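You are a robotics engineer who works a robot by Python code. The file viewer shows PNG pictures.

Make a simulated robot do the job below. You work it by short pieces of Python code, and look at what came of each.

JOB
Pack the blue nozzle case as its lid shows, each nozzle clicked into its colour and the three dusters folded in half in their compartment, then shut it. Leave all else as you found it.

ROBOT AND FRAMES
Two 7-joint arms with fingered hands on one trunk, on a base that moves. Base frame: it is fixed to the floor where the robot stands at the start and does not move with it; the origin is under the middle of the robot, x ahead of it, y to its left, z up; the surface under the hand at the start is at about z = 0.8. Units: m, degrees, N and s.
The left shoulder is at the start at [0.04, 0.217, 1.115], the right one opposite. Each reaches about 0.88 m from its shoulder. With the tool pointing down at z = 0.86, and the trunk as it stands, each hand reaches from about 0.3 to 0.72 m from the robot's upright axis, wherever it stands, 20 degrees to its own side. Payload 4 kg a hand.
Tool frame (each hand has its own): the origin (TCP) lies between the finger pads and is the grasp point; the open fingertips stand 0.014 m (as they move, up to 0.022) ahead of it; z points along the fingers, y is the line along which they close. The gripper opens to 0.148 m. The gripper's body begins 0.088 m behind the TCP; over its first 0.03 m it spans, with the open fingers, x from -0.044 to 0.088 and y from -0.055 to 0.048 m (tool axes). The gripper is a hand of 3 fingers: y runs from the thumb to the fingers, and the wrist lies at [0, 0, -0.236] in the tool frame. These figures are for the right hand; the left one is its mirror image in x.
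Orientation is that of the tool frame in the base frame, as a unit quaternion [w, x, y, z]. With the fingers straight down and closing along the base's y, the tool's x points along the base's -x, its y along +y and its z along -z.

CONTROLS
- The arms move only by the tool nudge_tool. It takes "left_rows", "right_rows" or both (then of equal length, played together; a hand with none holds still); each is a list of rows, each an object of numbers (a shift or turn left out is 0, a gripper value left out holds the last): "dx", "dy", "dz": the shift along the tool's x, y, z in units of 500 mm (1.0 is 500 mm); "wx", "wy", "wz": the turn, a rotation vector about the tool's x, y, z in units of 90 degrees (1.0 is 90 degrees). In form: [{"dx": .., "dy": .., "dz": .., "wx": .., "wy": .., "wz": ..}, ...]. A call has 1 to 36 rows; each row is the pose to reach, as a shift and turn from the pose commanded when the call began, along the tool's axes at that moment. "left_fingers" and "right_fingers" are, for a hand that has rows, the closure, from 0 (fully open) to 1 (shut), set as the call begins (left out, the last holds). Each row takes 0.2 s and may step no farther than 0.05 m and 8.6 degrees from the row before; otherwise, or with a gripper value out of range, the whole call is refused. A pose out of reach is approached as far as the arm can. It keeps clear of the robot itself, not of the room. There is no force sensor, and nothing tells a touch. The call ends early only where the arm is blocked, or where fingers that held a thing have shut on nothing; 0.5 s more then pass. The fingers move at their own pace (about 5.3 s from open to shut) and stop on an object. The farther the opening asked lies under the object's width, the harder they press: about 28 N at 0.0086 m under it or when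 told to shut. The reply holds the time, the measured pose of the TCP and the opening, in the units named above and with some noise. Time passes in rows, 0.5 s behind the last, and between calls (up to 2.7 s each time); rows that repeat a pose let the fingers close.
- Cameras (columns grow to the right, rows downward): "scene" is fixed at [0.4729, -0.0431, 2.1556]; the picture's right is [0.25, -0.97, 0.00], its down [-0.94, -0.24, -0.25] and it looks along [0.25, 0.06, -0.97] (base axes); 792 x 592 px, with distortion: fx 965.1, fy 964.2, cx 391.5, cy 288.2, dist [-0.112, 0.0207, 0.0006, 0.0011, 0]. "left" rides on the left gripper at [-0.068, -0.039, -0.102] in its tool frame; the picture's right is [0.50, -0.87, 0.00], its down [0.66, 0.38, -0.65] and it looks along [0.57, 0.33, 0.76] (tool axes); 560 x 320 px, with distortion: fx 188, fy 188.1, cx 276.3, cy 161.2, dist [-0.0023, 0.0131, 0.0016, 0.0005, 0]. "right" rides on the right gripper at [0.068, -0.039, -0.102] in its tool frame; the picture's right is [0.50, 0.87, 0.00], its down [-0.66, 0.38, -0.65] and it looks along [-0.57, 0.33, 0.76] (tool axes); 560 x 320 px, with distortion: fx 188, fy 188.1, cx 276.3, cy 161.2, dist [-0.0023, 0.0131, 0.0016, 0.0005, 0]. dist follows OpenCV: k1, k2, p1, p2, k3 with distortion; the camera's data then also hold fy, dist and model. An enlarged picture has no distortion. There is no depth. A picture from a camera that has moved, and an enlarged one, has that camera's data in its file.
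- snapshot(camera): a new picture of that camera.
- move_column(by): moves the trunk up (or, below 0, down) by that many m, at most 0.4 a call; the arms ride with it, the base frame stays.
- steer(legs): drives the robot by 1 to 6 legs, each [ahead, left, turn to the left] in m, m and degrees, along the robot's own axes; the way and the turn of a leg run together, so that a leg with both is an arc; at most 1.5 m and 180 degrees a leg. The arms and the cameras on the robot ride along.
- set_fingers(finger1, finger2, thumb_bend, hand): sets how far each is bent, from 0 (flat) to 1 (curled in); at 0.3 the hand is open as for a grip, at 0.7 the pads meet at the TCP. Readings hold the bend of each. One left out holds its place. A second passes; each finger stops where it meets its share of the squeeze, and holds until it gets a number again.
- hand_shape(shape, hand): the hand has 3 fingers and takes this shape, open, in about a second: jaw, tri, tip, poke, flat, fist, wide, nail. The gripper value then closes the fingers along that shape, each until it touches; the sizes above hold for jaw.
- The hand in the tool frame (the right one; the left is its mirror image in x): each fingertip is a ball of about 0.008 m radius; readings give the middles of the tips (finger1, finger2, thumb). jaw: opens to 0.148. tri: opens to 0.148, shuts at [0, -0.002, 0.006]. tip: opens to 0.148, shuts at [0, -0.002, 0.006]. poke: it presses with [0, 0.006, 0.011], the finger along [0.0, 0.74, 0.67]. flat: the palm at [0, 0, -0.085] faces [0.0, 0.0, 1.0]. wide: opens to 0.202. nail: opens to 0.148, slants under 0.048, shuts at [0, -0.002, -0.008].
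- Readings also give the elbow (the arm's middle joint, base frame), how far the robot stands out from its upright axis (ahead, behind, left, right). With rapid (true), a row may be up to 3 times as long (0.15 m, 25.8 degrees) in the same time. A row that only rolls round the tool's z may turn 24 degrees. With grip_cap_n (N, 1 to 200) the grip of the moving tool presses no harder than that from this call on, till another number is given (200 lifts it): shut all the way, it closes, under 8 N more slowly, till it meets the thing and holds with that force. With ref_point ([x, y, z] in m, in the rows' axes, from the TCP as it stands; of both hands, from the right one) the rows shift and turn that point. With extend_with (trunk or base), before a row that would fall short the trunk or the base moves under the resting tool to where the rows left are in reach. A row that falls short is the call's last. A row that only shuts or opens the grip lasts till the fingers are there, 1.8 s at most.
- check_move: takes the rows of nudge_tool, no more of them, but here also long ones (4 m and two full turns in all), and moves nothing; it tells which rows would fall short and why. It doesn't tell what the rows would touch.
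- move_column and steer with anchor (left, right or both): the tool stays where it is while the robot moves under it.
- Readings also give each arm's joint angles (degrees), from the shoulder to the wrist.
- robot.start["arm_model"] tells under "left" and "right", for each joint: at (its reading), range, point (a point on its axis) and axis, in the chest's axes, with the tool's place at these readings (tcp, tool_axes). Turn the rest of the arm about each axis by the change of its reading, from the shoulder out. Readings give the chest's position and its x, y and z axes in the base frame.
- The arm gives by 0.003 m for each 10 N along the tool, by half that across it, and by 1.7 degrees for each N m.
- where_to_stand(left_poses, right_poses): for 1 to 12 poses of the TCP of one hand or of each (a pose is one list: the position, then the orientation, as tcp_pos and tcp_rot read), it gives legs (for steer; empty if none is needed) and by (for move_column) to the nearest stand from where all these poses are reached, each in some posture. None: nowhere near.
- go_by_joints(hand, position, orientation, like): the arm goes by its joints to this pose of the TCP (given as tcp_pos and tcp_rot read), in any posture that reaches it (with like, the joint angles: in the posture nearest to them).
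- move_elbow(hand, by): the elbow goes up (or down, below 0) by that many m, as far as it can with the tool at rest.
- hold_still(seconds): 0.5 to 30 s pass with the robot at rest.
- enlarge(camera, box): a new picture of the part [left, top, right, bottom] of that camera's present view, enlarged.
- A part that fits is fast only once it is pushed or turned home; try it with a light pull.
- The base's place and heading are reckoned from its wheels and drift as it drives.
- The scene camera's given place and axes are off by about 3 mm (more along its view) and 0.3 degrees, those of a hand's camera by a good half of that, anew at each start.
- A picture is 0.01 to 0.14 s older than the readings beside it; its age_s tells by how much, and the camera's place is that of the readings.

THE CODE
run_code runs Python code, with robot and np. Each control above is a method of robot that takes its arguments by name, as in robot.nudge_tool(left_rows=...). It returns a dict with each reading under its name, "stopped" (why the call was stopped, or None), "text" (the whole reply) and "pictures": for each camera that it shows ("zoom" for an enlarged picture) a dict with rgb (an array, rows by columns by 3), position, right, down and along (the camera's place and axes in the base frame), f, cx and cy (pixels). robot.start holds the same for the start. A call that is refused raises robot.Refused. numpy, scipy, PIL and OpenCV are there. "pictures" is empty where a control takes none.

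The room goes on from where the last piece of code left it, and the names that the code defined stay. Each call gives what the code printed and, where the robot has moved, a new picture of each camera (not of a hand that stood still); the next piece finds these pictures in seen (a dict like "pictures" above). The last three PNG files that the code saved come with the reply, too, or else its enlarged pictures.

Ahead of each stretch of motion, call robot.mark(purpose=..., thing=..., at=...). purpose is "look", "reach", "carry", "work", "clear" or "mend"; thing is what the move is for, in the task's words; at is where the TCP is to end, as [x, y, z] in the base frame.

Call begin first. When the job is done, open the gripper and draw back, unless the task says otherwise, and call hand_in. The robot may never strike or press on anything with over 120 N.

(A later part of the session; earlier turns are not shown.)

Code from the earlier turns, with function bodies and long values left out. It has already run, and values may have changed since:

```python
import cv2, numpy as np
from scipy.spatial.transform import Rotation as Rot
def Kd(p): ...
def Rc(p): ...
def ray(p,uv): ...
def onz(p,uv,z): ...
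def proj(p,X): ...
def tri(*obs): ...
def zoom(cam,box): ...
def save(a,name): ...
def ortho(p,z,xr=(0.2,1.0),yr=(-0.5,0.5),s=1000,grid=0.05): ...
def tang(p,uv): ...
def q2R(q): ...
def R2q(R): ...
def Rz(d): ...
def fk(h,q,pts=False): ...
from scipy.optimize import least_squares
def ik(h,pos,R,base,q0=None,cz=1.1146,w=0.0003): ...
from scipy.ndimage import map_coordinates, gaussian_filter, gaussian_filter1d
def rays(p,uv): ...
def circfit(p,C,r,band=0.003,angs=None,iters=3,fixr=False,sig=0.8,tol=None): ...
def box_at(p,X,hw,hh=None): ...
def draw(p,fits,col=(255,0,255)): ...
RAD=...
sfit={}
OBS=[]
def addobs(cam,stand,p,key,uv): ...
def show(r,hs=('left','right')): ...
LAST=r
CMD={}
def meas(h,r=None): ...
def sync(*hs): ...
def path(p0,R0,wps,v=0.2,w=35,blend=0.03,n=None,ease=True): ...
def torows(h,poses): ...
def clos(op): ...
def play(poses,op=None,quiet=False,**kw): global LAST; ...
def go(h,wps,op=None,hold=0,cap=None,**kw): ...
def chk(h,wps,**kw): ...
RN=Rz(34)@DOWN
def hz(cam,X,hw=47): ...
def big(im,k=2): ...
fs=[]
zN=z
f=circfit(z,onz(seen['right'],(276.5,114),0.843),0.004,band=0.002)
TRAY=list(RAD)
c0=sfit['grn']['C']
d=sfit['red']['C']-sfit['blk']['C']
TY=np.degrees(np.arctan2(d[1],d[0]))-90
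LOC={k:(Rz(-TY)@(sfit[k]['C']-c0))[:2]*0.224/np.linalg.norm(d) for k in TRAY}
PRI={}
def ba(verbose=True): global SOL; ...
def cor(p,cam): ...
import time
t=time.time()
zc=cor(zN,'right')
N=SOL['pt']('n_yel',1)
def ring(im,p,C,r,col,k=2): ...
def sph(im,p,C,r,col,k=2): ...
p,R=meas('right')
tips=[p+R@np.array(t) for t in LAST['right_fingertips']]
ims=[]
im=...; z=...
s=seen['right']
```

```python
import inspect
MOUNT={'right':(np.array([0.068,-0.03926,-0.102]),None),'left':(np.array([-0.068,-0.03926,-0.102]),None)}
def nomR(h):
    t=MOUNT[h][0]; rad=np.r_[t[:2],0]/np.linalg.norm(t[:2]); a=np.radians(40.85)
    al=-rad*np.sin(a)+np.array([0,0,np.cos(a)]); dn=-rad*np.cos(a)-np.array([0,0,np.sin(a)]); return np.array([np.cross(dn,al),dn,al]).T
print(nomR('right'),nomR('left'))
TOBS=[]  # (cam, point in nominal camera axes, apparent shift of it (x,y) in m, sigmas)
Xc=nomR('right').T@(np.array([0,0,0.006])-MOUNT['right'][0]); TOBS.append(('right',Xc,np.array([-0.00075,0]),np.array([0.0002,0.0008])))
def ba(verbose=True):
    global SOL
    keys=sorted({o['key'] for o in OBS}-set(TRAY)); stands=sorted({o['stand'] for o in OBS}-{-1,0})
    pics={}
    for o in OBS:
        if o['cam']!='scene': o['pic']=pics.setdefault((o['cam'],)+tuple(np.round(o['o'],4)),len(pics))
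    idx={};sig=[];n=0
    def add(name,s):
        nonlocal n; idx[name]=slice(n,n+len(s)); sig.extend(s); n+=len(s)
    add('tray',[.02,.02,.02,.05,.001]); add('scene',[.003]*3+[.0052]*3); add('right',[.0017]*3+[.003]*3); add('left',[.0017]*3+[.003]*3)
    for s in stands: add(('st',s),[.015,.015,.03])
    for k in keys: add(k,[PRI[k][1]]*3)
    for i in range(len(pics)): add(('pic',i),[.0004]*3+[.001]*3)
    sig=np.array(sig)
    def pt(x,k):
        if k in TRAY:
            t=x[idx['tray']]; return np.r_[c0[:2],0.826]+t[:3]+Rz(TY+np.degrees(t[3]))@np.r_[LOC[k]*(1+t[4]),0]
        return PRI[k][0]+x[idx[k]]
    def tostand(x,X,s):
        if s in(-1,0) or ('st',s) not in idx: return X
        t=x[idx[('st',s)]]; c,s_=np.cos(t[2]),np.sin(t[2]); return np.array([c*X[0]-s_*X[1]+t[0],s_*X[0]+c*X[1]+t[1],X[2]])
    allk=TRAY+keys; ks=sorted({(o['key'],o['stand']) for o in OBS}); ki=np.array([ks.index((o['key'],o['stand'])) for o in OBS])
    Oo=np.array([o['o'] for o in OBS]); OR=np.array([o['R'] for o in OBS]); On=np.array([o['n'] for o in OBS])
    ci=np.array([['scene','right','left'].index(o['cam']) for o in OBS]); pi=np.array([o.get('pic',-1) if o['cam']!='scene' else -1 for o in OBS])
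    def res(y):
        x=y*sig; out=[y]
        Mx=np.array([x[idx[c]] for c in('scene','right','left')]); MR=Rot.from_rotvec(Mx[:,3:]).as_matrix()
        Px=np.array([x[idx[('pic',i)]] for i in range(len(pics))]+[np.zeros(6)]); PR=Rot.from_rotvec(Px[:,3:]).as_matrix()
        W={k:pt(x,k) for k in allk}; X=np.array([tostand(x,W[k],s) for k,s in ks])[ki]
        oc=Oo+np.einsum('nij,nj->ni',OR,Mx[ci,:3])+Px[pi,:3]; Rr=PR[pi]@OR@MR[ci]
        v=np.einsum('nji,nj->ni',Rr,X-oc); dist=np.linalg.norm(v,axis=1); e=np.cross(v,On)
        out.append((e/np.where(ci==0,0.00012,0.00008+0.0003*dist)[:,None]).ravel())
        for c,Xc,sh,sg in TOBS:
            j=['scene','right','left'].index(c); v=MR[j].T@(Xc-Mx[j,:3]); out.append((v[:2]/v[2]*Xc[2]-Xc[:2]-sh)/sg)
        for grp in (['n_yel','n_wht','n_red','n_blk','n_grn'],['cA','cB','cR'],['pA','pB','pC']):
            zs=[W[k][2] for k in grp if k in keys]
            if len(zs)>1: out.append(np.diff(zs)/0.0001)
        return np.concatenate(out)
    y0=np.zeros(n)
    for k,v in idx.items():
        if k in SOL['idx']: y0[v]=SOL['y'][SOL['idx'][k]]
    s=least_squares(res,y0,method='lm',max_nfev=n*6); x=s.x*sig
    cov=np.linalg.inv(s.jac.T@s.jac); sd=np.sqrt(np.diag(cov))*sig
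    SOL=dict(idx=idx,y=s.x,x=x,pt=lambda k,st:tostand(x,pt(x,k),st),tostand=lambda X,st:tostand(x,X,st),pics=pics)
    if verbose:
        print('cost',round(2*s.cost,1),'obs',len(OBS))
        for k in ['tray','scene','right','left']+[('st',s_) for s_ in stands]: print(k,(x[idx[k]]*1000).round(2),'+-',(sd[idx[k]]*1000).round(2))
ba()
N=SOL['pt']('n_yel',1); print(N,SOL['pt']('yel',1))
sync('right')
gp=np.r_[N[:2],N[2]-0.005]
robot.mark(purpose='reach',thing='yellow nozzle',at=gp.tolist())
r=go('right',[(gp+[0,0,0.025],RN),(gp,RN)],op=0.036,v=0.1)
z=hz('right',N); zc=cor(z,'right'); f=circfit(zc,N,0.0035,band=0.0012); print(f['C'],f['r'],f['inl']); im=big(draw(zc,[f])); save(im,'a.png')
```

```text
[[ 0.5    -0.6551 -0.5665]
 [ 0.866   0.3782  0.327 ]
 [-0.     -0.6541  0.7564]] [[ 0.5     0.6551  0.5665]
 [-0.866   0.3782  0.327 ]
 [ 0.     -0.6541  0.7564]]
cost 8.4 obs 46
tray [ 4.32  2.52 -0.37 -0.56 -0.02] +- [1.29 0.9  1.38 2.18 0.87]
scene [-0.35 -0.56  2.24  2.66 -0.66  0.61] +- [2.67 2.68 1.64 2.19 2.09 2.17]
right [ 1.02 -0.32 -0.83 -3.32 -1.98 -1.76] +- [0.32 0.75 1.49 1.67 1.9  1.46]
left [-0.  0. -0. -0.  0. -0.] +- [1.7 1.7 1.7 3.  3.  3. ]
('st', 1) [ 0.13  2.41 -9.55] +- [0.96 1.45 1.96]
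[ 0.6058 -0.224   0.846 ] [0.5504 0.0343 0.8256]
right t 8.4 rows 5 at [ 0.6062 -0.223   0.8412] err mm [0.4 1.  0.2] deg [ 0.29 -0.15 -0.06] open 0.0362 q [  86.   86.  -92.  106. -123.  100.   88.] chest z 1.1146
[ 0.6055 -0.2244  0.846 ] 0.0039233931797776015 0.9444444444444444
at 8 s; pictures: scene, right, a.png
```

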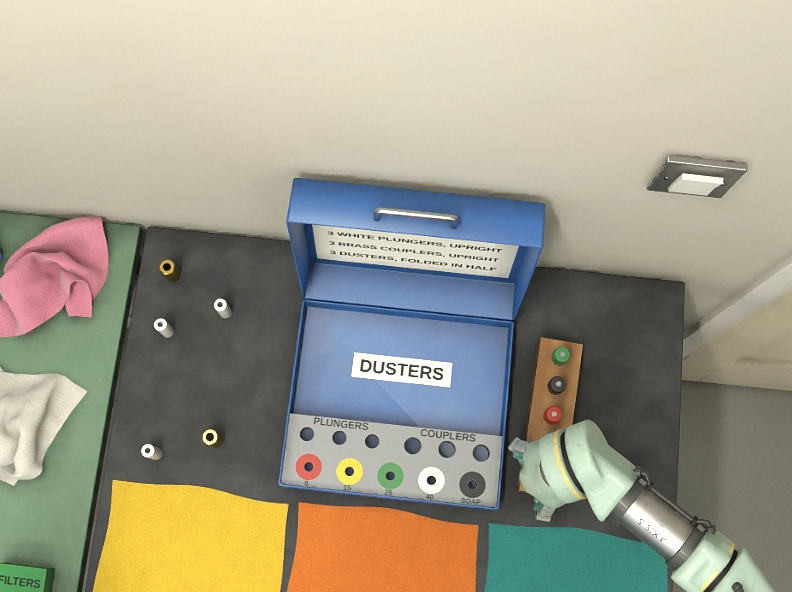

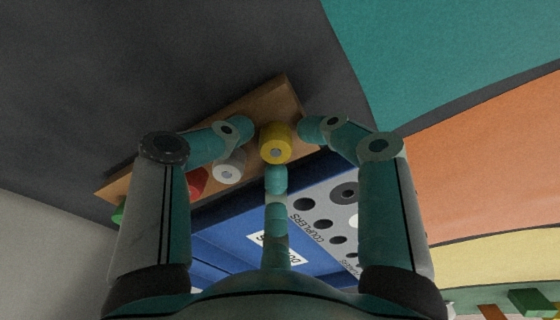

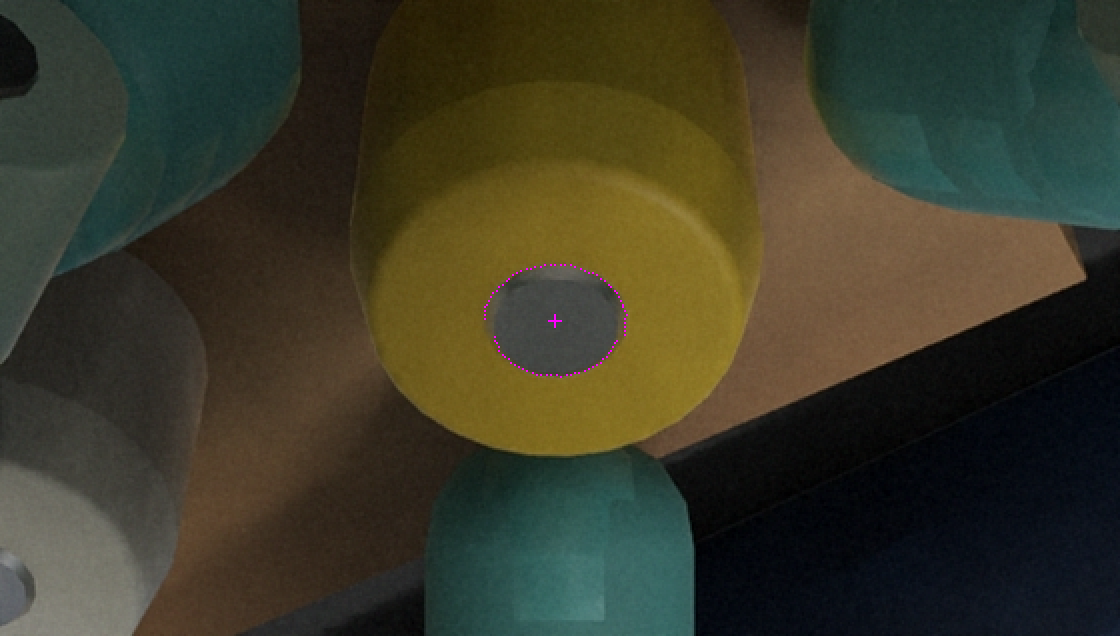

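```python
def tool_from(p,h):
    R=Rc(p)@nomR(h).T; return np.array(p['position'])-R@MOUNT[h][0],R
def nozfit(h,N,hw=47):
    z=hz(h,N,hw); zc=cor(z,h); f=circfit(zc,N,0.0039,band=0.0016); return z,zc,f
print('tool',tool_from(z,'right')[0]); 
r=go('right',[(CMD['right'][0]+[-0.0004,-0.001,0],None)],op=0.0,hold=4)
print(r['right_fingertips'])
z,zc,f=nozfit('right',N); p,R=tool_from(z,'right'); print('tool',p,'nozzle',f['C'],f['r'],f['inl'],'in tool',R.T@(f['C']-p)); im1=big(draw(zc,[f])); NT=R.T@(f['C']-p)
robot.mark(purpose='carry',thing='yellow nozzle',at=[0.5504,0.0343,0.843])
r=go('right',[(CMD['right'][0]+[0,0,0.04],None)],v=0.08)
p,R=meas('right'); z,zc,f=nozfit('right',p+R@NT,60); p,R=tool_from(z,'right'); print('tool',p,'nozzle',f['C'],f['r'],f['inl'],'in tool',R.T@(f['C']-p))
z=hz('right',p-[0,0,0.012],55)
save(np.vstack([im1,big(z['rgb'])]),'a.png')
```

```text
tool [ 0.6064 -0.2231  0.8415]
right t 9.9 rows 5 at [ 0.6057 -0.2245  0.8413] err mm [0.3 0.5 0.3] deg [ 0.29 -0.15 -0.06] open 0.0199 q [  86.   87.  -92.  106. -123.  100.   88.] chest z 1.1146
[[0.0143, 0.0093, 0.004], [-0.0143, 0.0081, 0.0058], [0.0002, -0.0151, 0.0048]]
tool [ 0.6059 -0.2247  0.8417] nozzle [ 0.6054 -0.2229  0.846 ] 0.003957306197113866 0.9 in tool [-0.0006  0.0018 -0.0043]
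right t 11.4 rows 5 at [ 0.6058 -0.2247  0.8815] err mm [0.4 0.3 0.5] deg [ 0.43 -0.23 -0.06] open 0.02 q [  90.   87.  -89.  106. -125.  110.   84.] chest z 1.1146
tool [ 0.6061 -0.2247  0.8818] nozzle [ 0.6056 -0.2228  0.8858] 0.003966653067742918 0.9333333333333333 in tool [-0.0008  0.0019 -0.004 ]
at 11 s; pictures: scene, right, a.png
```

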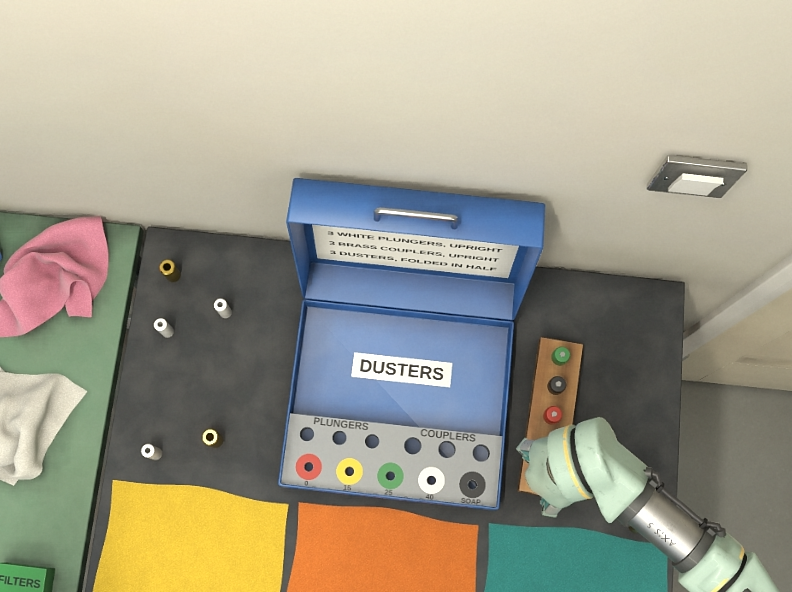

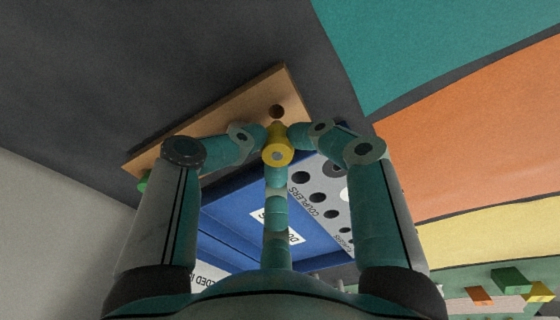

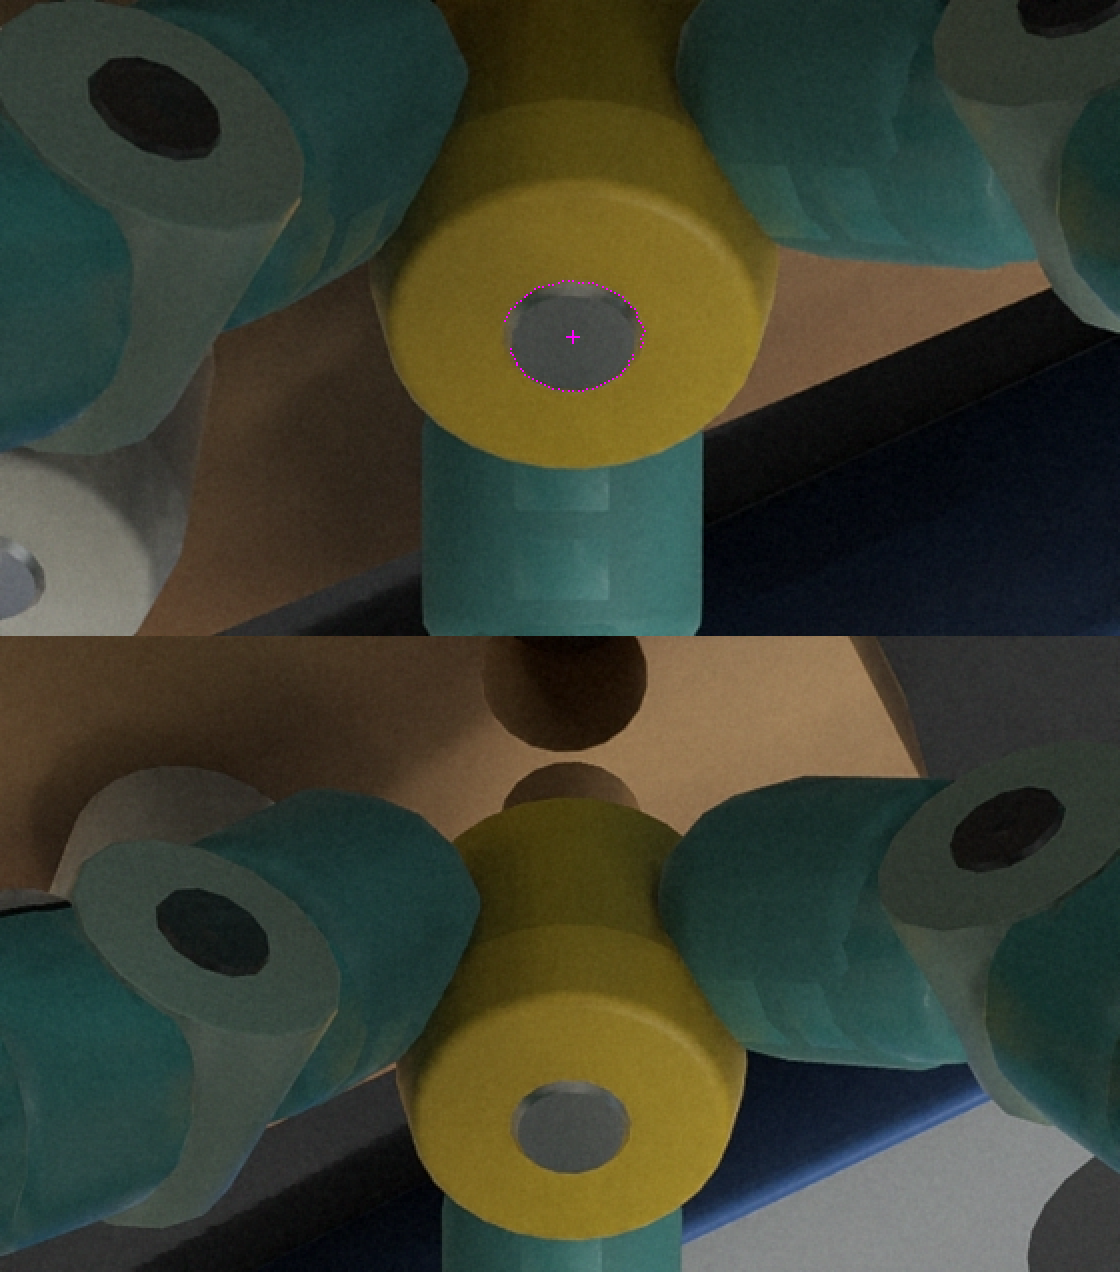

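```python
def frame(p,C,a):
    e=np.array(p['position'])-C; e=e-a*(e@a); e/=np.linalg.norm(e); return e,np.cross(a,e)
def curve(p,top,a,c):
    """c: ('ring',h,r,a0,a1) with angle 0 facing the camera, or ('side',h0,h1,r,sign)"""
    e,s=frame(p,top,a)
    if c[0]=='ring':
        A=np.radians(np.linspace(c[3],c[4],max(6,int(abs(c[4]-c[3])/4)))); return top-a*c[1]+c[2]*(np.cos(A)[:,None]*e+np.sin(A)[:,None]*s)
    d=(np.array(p['position'])-top)@e; ca=c[3]/d; sa=np.sqrt(1-ca*ca)*c[4]
    return top-np.linspace(c[1],c[2],14)[:,None]*a+c[3]*(ca*e+sa*s)
def edgesearch(p,uv,band):
    if '_g' not in p: p['_g']=gaussian_filter(np.sqrt(p['rgb'].astype(float)),(0.9,0.9,0))
    im=p['_g']; H,W=im.shape[:2]
    t=np.gradient(uv,axis=0); t/=np.linalg.norm(t,axis=1)[:,None]; n=np.c_[-t[:,1],t[:,0]]
    ts=np.arange(-band,band+.01,0.25); col=0
    for o in(-1.5,0,1.5):
        Q=uv[:,None,:]+n[:,None,:]*ts[None,:,None]+t[:,None,:]*o
        col=col+np.stack([map_coordinates(im[...,c],[Q[...,1],Q[...,0]],order=1,mode='nearest') for c in range(3)],-1)
    g=np.linalg.norm(gaussian_filter1d(col,2,axis=1,order=1,mode='nearest'),axis=-1); i=g.argmax(1)
    E=uv+n*ts[i][:,None]; ok=(E[:,0]>2)&(E[:,0]<W-3)&(E[:,1]>2)&(E[:,1]<H-3)&(i>0)&(i<len(ts)-1)
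    return E,n,ok
def modelfit(views,x0,sig,bands=(9,5,3,2)):
    """views: list of (pic, fn(x)->(top,axis,curves))"""
    x=np.array(x0,float); x0=x.copy(); sig=np.array(sig,float)
    for band in bands:
        D=[]
        for p,fn in views:
            top,a,cs=fn(x); D.append([edgesearch(p,proj(p,curve(p,top,a,c)),band) for c in cs])
        def res(y,pr=True):
            xx=x0+y*sig; out=[y*0.5] if pr else []
            for (p,fn),d in zip(views,D):
                top,a,cs=fn(xx)
                for c,(E,n,ok) in zip(cs,d): out.append((((proj(p,curve(p,top,a,c))-E)*n).sum(1))[ok])
            return np.concatenate(out)
        s=least_squares(res,(x-x0)/sig,loss='cauchy',f_scale=0.6); x=x0+s.x*sig
    e=res(s.x,False); ims=[]
    for (p,fn),d in zip(views,D):
        im=big(p['rgb']); im=(255*(im/255.)**0.7).astype(np.uint8); top,a,cs=fn(x)
        for c in cs:
            for q in proj(p,curve(p,top,a,c)): cv2.circle(im,(int(round(q[0]*2+.5)),int(round(q[1]*2+.5))),1,(255,0,255),-1)
        ims.append(im)
    return x,float(np.median(abs(e))),float((abs(e)<1).mean()),ims
UP=np.array([0,0,1.])
zh=cor(zN,'right')
def fn(x): return np.r_[x[0],x[1],N[2]],UP,[('ring',x[2],x[3],120,240),('ring',x[2],x[3],-60,60),('ring',x[4],x[5],-50,50),('ring',x[6],x[5],-70,70),('side',0.009,0.02,x[5],1),('side',0.009,0.02,x[5],-1),('ring',0,0.0035,-180,180)]
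x,e,s_,ims=modelfit([(zh,fn)],[N[0],N[1],0.001,0.0105,0.007,0.012,0.022],[.001]*7,bands=(4,3,2)); print((x*1000).round(2),e,s_)
NM=x[2:].copy()
zl=cor(z,'right'); pT,RT=tool_from(z,'right')
def ax(tx,ty): v=np.array([tx,ty,1.]); return v/np.linalg.norm(v)
def nozcurves(L=None,rs=None):
    cs=[('ring',NM[0],NM[1],120,240),('ring',NM[0],NM[1],-60,60),('ring',NM[2],NM[3],-28,28),('ring',NM[4],NM[3],-35,35),('ring',0,0.0035,110,250)]
    if L: cs.append(('ring',L,rs,-65,65))
    return cs
def fn2(x): return x[:3],ax(x[3],x[4]),nozcurves(x[5],x[6])
x,e,s_,ims2=modelfit([(zl,fn2)],[*f['C'],0,0,0.043,0.0055],[.002,.002,.0005,.05,.05,.004,.001]); print(x,e,s_,'top in tool',RT.T@(x[:3]-pT),'tip in tool',RT.T@(x[:3]-ax(x[3],x[4])*x[5]-pT))
save(np.hstack([ims[0][:,300:800],ims2[0][:,300:800]]),'a.png')
```

```text
[ 605.69 -223.99    0.96   10.5     6.39   12.     22.29] 0.2462779598404066 0.9915966386554622
[ 0.6053 -0.2236  0.8876 -0.0012 -0.0013  0.0462  0.0026] 0.24431526378752053 0.8924050632911392 top in tool [ 0.      0.0014 -0.0058] tip in tool [0.0003 0.0012 0.0404]
at 11 s; pictures: a.png
```

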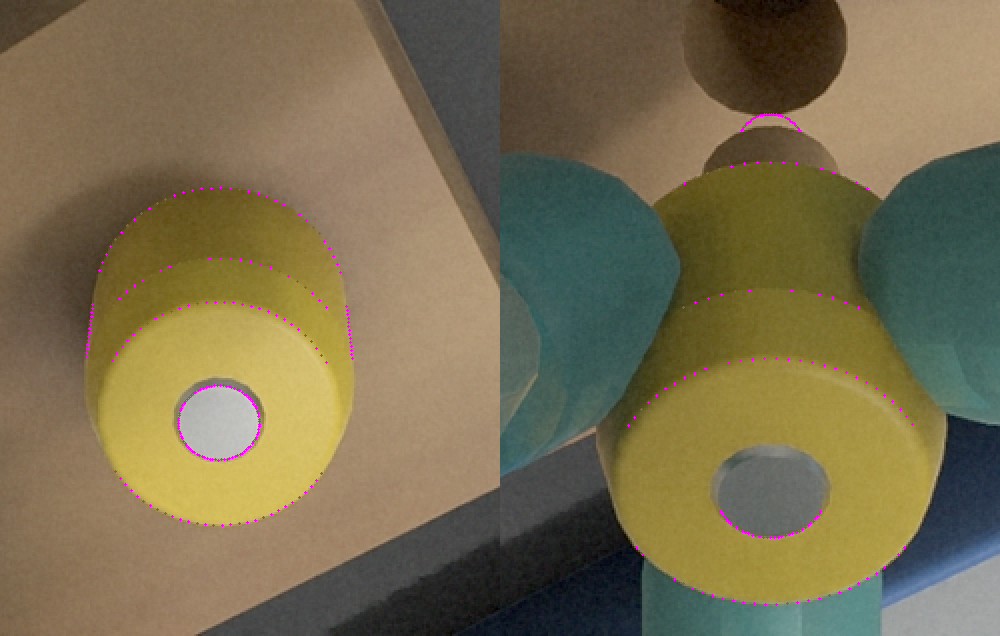

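```python
def nozcurves(L=None,rs=None):
    cs=[('ring',NM[0],NM[1],125,235),('ring',NM[0],NM[1],-60,60),('ring',NM[2],NM[3],-28,28),('ring',NM[4],NM[3],-35,35),('ring',0,0.0035,110,250),('ring',NM[2],NM[3],88,108),('ring',NM[2],NM[3],-108,-88)]
    if L: cs.append(('ring',L,rs,-65,65))
    return cs
for sz in (0.00005,0.002):
    x,e,s_,ims2=modelfit([(zl,fn2)],[0.6056,-0.2228,0.8863,0,0,0.038,0.0058],[.002,.002,sz,.05,.05,.004,.001],bands=(6,4,3,2)); print(x,e,s_,'top in tool',RT.T@(x[:3]-pT),'tip in tool',RT.T@(x[:3]-ax(x[3],x[4])*x[5]-pT))
    ims.append(ims2[0])
save(np.hstack([i[:,300:800] for i in ims[-2:]]),'a.png')
zb=zoom('right',[247,85,307,125]); zbc=cor(zb,'right'); fb=circfit(zbc,[0.6057,-0.224,N[2]-NM[4]],0.007,band=0.003); print('block hole',fb['C'],fb['r'],fb['inl']); save(big(draw(zbc,[fb])),'b.png')
```

```text
[ 0.6053 -0.2236  0.8875  0.     -0.0014  0.0387  0.0057] 0.22634676801884063 0.9820359281437125 top in tool [ 0.      0.0014 -0.0057] tip in tool [0.0002 0.0013 0.0329]
[ 0.6053 -0.2236  0.8875 -0.0001 -0.0017  0.0387  0.0057] 0.22321995645176532 0.9820359281437125 top in tool [ 0.      0.0014 -0.0057] tip in tool [0.0002 0.0013 0.033 ]
block hole [ 0.6056 -0.224   0.8237] 0.007451863166828809 0.9555555555555556
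at 11 s; pictures: a.png, b.png
```

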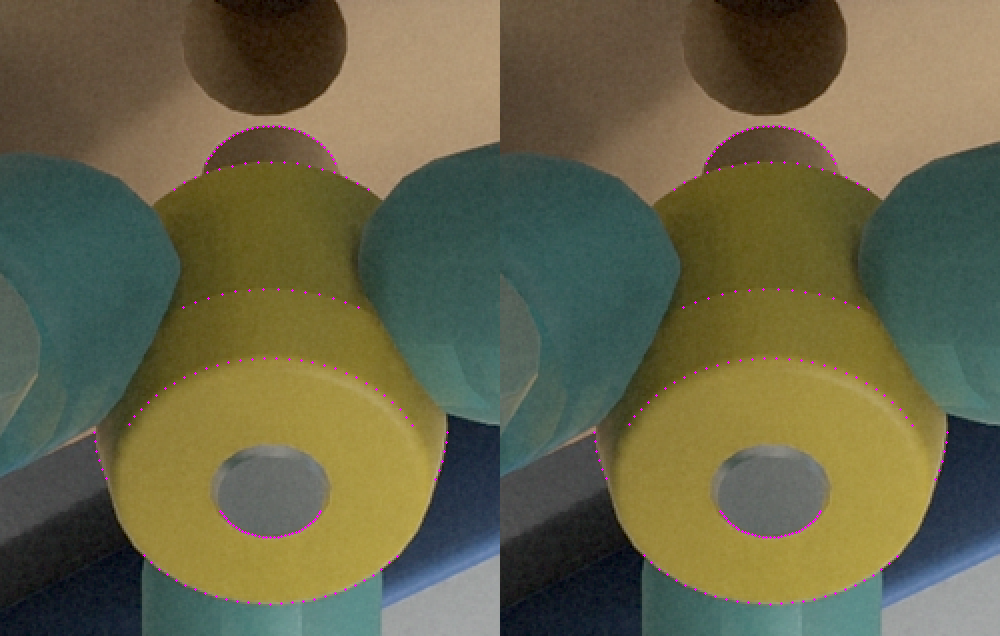

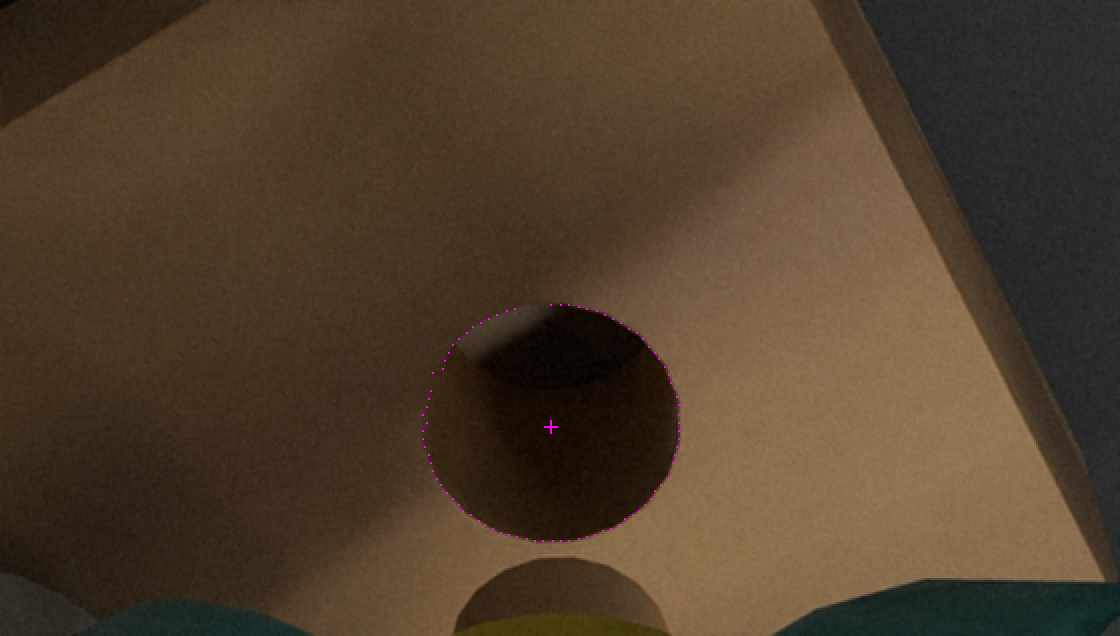

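```python
NL,NRS=0.0387,0.0057
HT=dict(top=RT.T@(x[:3]-pT),tip=RT.T@(x[:3]-ax(x[3],x[4])*x[5]-pT))
def heldnoz(h='right'):
    s=robot.snapshot(camera=h)['pictures'][h]; pT,RT=tool_from(s,h)
    z=zoom(h,box_at(s,pT+RT@np.array([0,0,0.011]),55)); zc=cor(z,h)
    top=pT+RT@HT['top']; a=RT@(HT['top']-HT['tip']); a/=a[2]
    x,e,s_,ims=modelfit([(zc,lambda x:(x[:3],ax(x[3],x[4]),nozcurves(NL,NRS)))],[*top,a[0],a[1]],[.002,.002,.002,.05,.05],bands=(8,5,3,2))
    a=ax(x[3],x[4]); tip=x[:3]-a*NL
    print('  nozzle: top in tool',(RT.T@(x[:3]-pT)*1000).round(1),'tip in tool',(RT.T@(tip-pT)*1000).round(1),'tilt deg',np.degrees(x[3:5]).round(1),'fit',round(e,2),round(s_,2))
    return dict(top=x[:3],tip=tip,a=a,pT=pT,RT=RT,im=ims[0],q=s_)
def trayobs(h,st,keys,hw=60,add=True,mininl=0.42):
    s=robot.snapshot(camera=h)['pictures'][h]; out={}; ims=[]
    for k in keys:
        X=SOL['pt'](k,st); u,v=proj(s,X)
        if not(10<u<550 and 10<v<310): continue
        z=zoom(h,box_at(s,X,hw)); zc=cor(z,h); rr={'p':0.0097,'c':0.0117}.get(k[0],0.018) if k[1] in '123' else 0.018
        f=circfit(zc,X,rr,band=0.0025,fixr=True)
        if f is None: continue
        print('  ',k,'seen-model mm',((f['C']-X)[:2]*1000).round(2),'inl',round(f['inl'],2))
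        if f['inl']>mininl and np.linalg.norm(f['C']-X)<0.003:
            out[k]=f
            if add: addobs(h,st,z,k,f['uv'])
        ims.append(draw(zc,[f]))
    return out,ims
def sheet(ims,cols=3):
    ims=list(ims)
    while len(ims)%cols: ims.append(np.zeros_like(ims[0]))
    return np.vstack([np.hstack(ims[i:i+cols]) for i in range(0,len(ims),cols)])
S=SOL['pt']('yel',1); hov=S+[0,0,0.005]-RN@HT['tip']; print(hov)
r=go('right',[(hov+[0,0,0.02],RN),(hov,RN)],v=0.18)
H=heldnoz(); o,ims=trayobs('right',1,['yel','red','grn','p1','p2','p3','c1'])
print('tip',H['tip'],'socket',S)
save(H['im'],'a.png'); save(sheet(ims),'b.png')
```

```text
[0.5513 0.0334 0.8636]
right t 14.4 rows 10 at [0.5516 0.0339 0.865 ] err mm [0.3 0.5 1.4] deg [ 0.43 -0.23 -0.06] open 0.0196 q [  88.   51.  -89.  100. -126.  108.  114.] chest z 1.1143
  nozzle: top in tool [ 0.   1.1 -5.7] tip in tool [ 0.3  1.2 33. ] tilt deg [ 0.3 -0.3] fit 0.23 0.9
   yel seen-model mm [-0.19 -0.11] inl 0.67
   red seen-model mm [-0.26 -0.2 ] inl 0.77
   grn seen-model mm [-0.21 -0.23] inl 1.0
   p1 seen-model mm [ 0.11 -1.08] inl 0.48
   p2 seen-model mm [-0.31 -0.26] inl 0.71
   p3 seen-model mm [-0.28 -0.28] inl 0.92
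   c1 seen-model mm [-0.33 -0.21] inl 1.0
tip [0.5511 0.0347 0.8323] socket [0.5504 0.0343 0.8256]
at 14 s; pictures: scene, right, a.png, b.png
```

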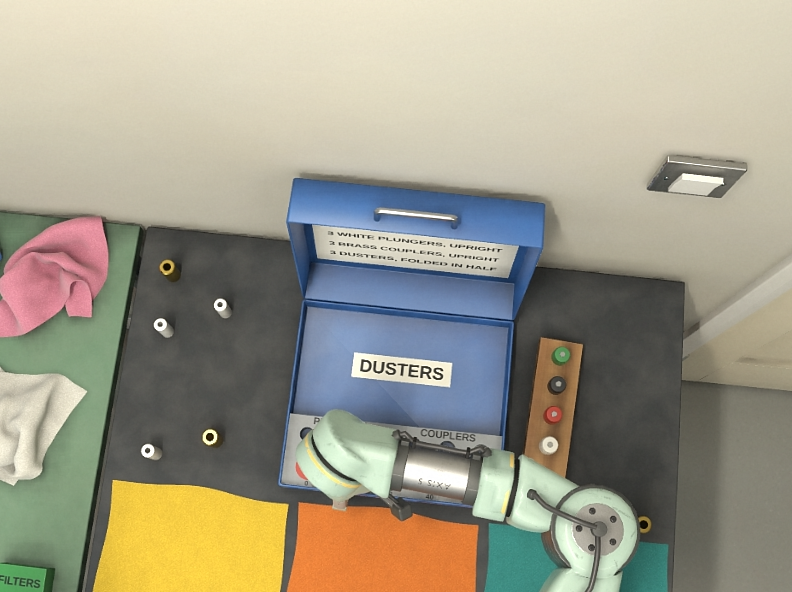

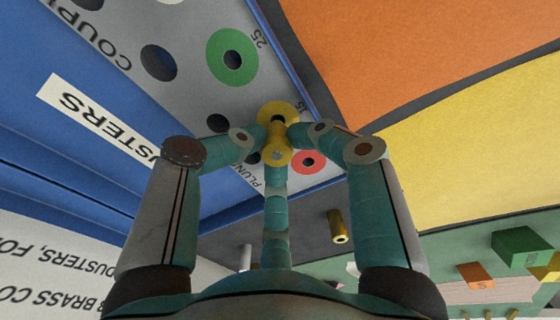

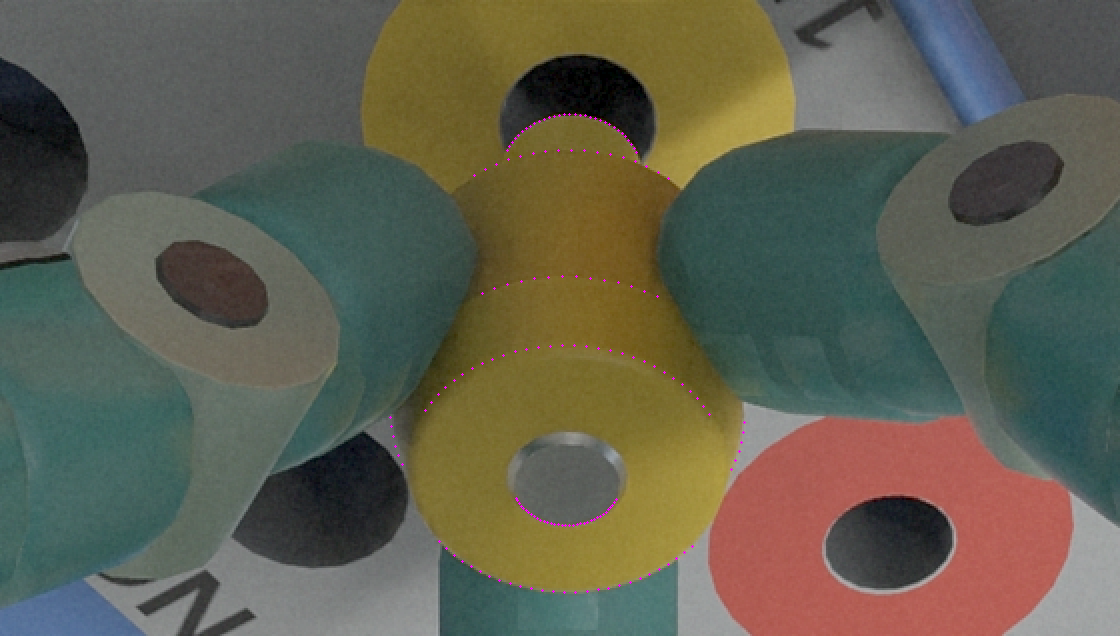

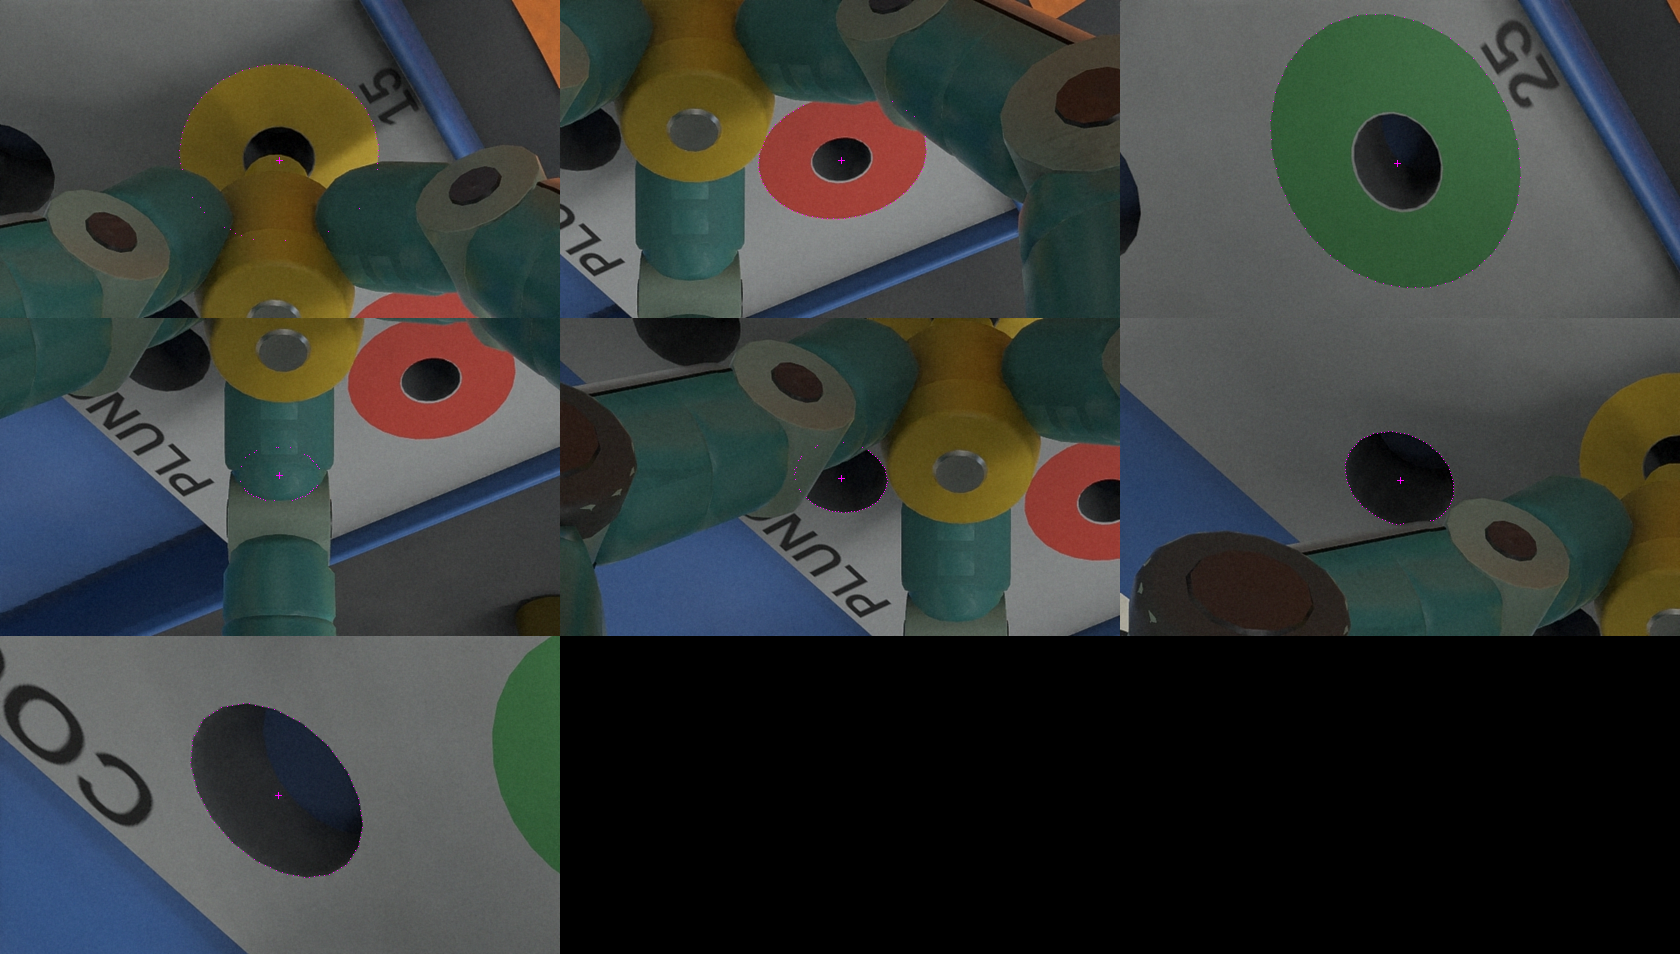

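```python
OBS[:]=[b for i,b in enumerate(OBS) if not(b['key']=='p1' and i>=len(OBS)-7)]
Sm=S+np.r_[np.median([(f['C']-SOL['pt'](k,1))[:2] for k,f in o.items() if f['inl']>0.6],0),0]
d=Sm-H['tip']; print(d*1000)
c=CMD['right'][0]
robot.mark(purpose='work',thing='yellow nozzle',at=(c+d-[0,0,0.0164]).tolist())
ps=[(c+[d[0],d[1],-0.002],RN),(c+[d[0],d[1],d[2]+0.002],RN),(c+[d[0],d[1],d[2]-0.002],RN),(c+[d[0],d[1],d[2]-0.007],RN),(c+[d[0],d[1],d[2]-0.011],RN)]
r=play({'right':ps})
def nozstate(S):
    H=heldnoz2(); print('  head bottom above tray mm',round((H['top'][2]-NM[4]-S[2])*1000,2),' off socket mm',((H['top']-H['a']*NM[4]-S)[:2]*1000).round(2)); return H
def heldnoz2(h='right',top=None):
    s=robot.snapshot(camera=h)['pictures'][h]; pT,RT=tool_from(s,h)
    if top is None: top=pT+RT@HT['top']
    z=zoom(h,box_at(s,top-[0,0,0.015],55)); zc=cor(z,h); best=None
    for dz in (0,0.003,0.006):
        x,e,s_,ims=modelfit([(zc,lambda x:(x[:3],ax(x[3],x[4]),nozcurves()))],[*(top+[0,0,dz]),0,0],[.002,.002,.003,.05,.05],bands=(10,6,3,2))
        if best is None or s_>best[2]+0.03: best=(x,e,s_,ims)
        if s_>0.85: break
    x,e,s_,ims=best; a=ax(x[3],x[4])
    print('  nozzle: top',x[:3],'in tool',(RT.T@(x[:3]-pT)*1000).round(1),'tilt deg',np.degrees(x[3:5]).round(1),'fit',round(e,2),round(s_,2))
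    return dict(top=x[:3],a=a,pT=pT,RT=RT,im=ims[0],q=s_)
H=nozstate(Sm); save(H['im'],'a.png')
```

```text
[-0.9694 -0.6558 -6.6608]
right t 15.8 rows 5 at [0.5509 0.033  0.8476] err mm [0.6 0.3 1.7] deg [ 0.29 -0.15 -0.06] open 0.0196 q [  86.   51.  -89.  100. -127.  106.  115.] chest z 1.1143
  nozzle: top [0.5504 0.0337 0.8539] in tool [ 0.1  1.  -5.8] tilt deg [ 0.2 -0.5] fit 0.25 0.96
  head bottom above tray mm 5.93  off socket mm [ 0.2  -0.18]
at 16 s; pictures: scene, right, a.png
```

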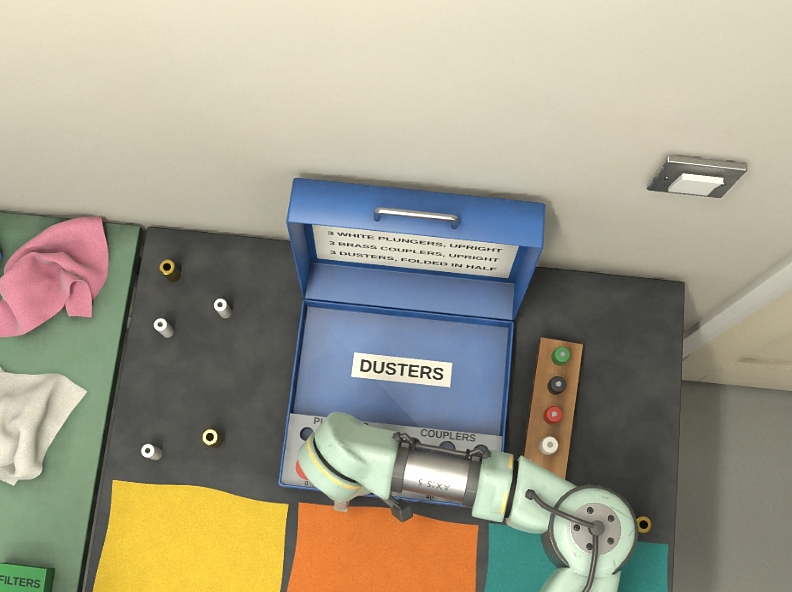

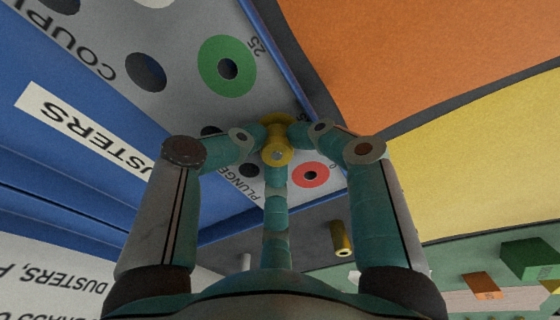

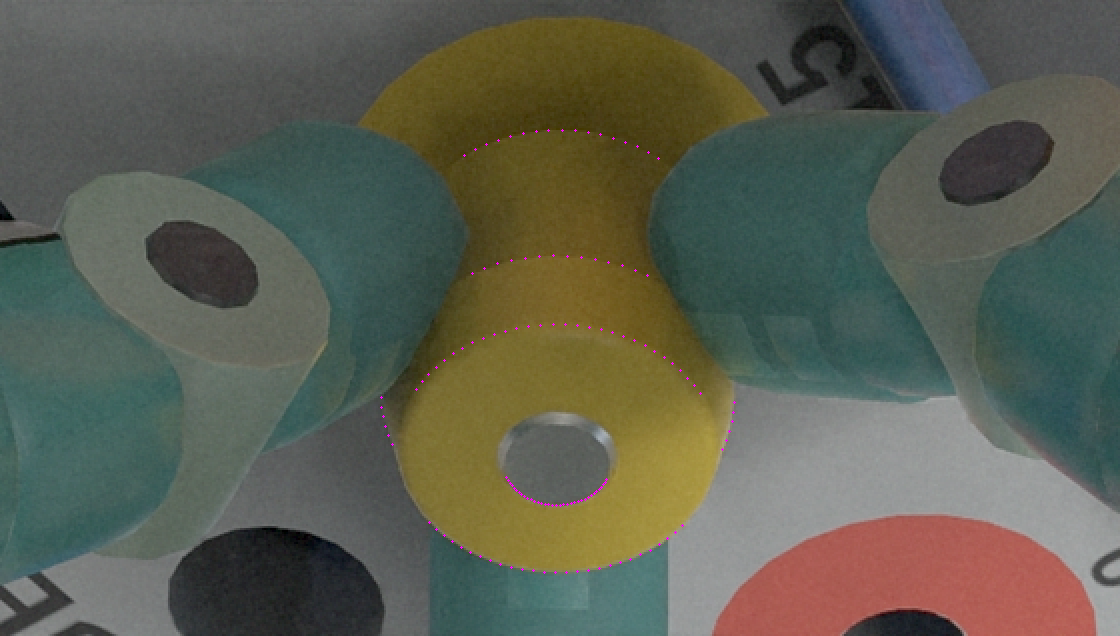

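```python
c=CMD['right'][0]
r=play({'right':[(c-[0,0,k],RN) for k in (0.003,0.006,0.008,0.010)]})
print(r['right_fingertips'])
H=nozstate(Sm); save(H['im'],'a.png')
```

```text
right t 17.1 rows 4 at [0.5508 0.0332 0.8428] err mm [0.5 0.5 6.9] deg [ 0.46 -0.34 -0.17] open 0.0202 q [  85.   51.  -89.  100. -127.  106.  115.] chest z 1.1144
[[0.0136, 0.0078, 0.0038], [-0.0138, 0.008, 0.0042], [0.0002, -0.0151, 0.0048]]
  nozzle: top [0.5504 0.0341 0.8497] in tool [ 0.   1.2 -6.6] tilt deg [ 0.4 -0.2] fit 0.25 0.96
  head bottom above tray mm 1.78  off socket mm [0.13 0.1 ]
at 17 s; pictures: scene, right, a.png
```

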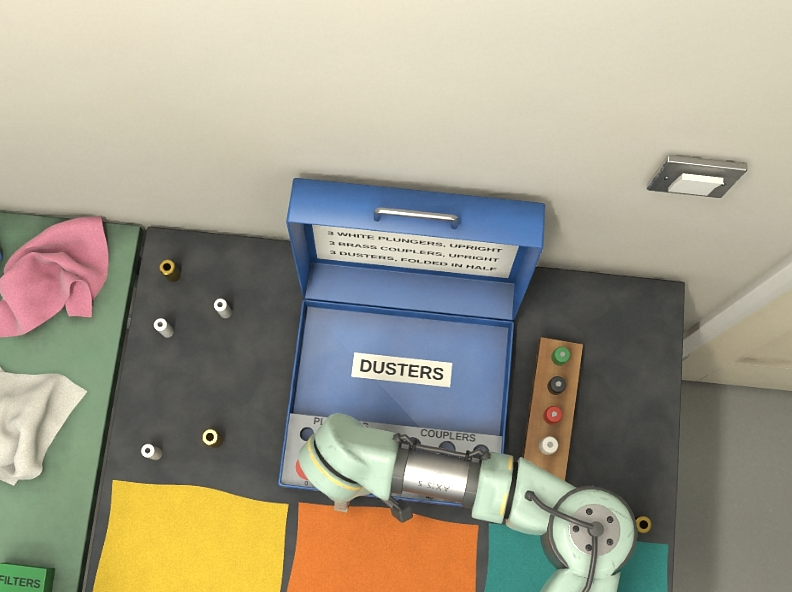

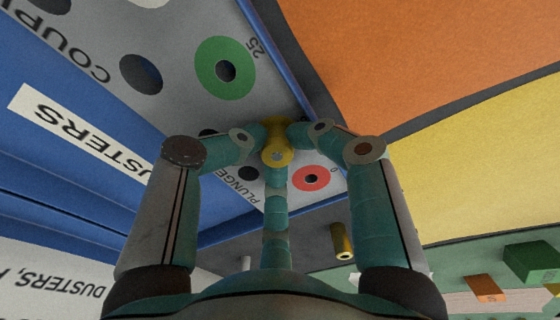

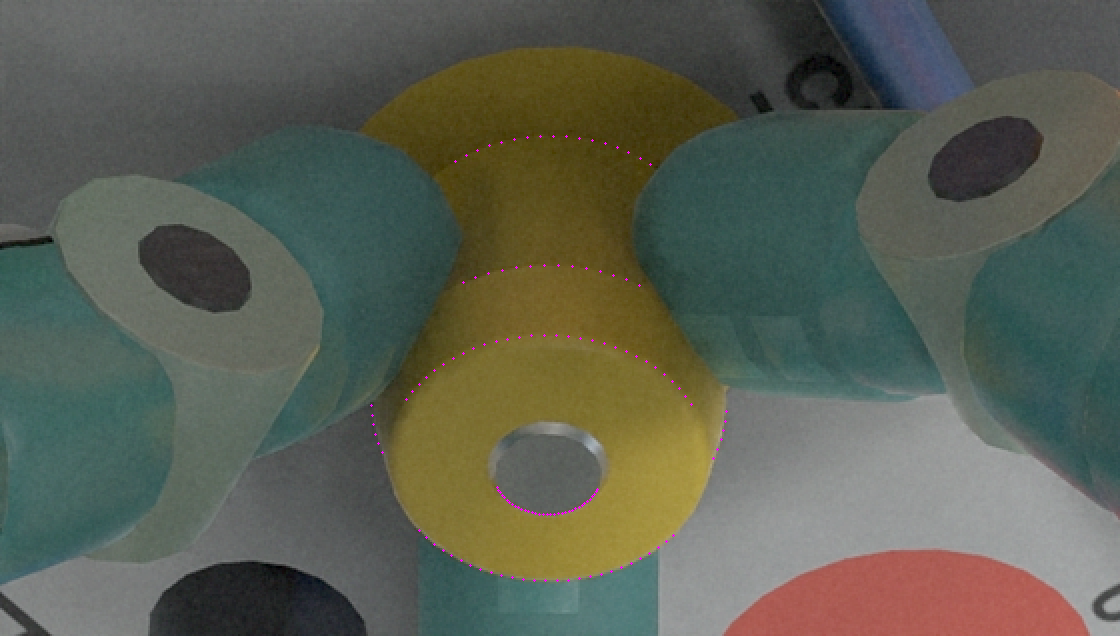

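```python
c=CMD['right'][0]
r=play({'right':[(c-[0,0,k],RN) for k in (0.002,0.004)]})
print(r['right_fingertips'])
H=nozstate(Sm); save(H['im'],'a.png')
```

```text
right t 17.8 rows 2 at [0.5509 0.0333 0.8423] err mm [ 0.6  0.6 10.4] deg [ 0.61 -0.41 -0.17] open 0.0204 q [  85.   51.  -89.  100. -127.  105.  115.] chest z 1.1145
[[0.0136, 0.0078, 0.0038], [-0.0138, 0.008, 0.0042], [0.0002, -0.0151, 0.0048]]
  nozzle: top [0.5502 0.0342 0.8497] in tool [ 0.1  1.3 -7. ] tilt deg [ 0.3 -0.2] fit 0.27 0.96
  head bottom above tray mm 1.73  off socket mm [0.03 0.21]
at 18 s; pictures: scene, a.png
```

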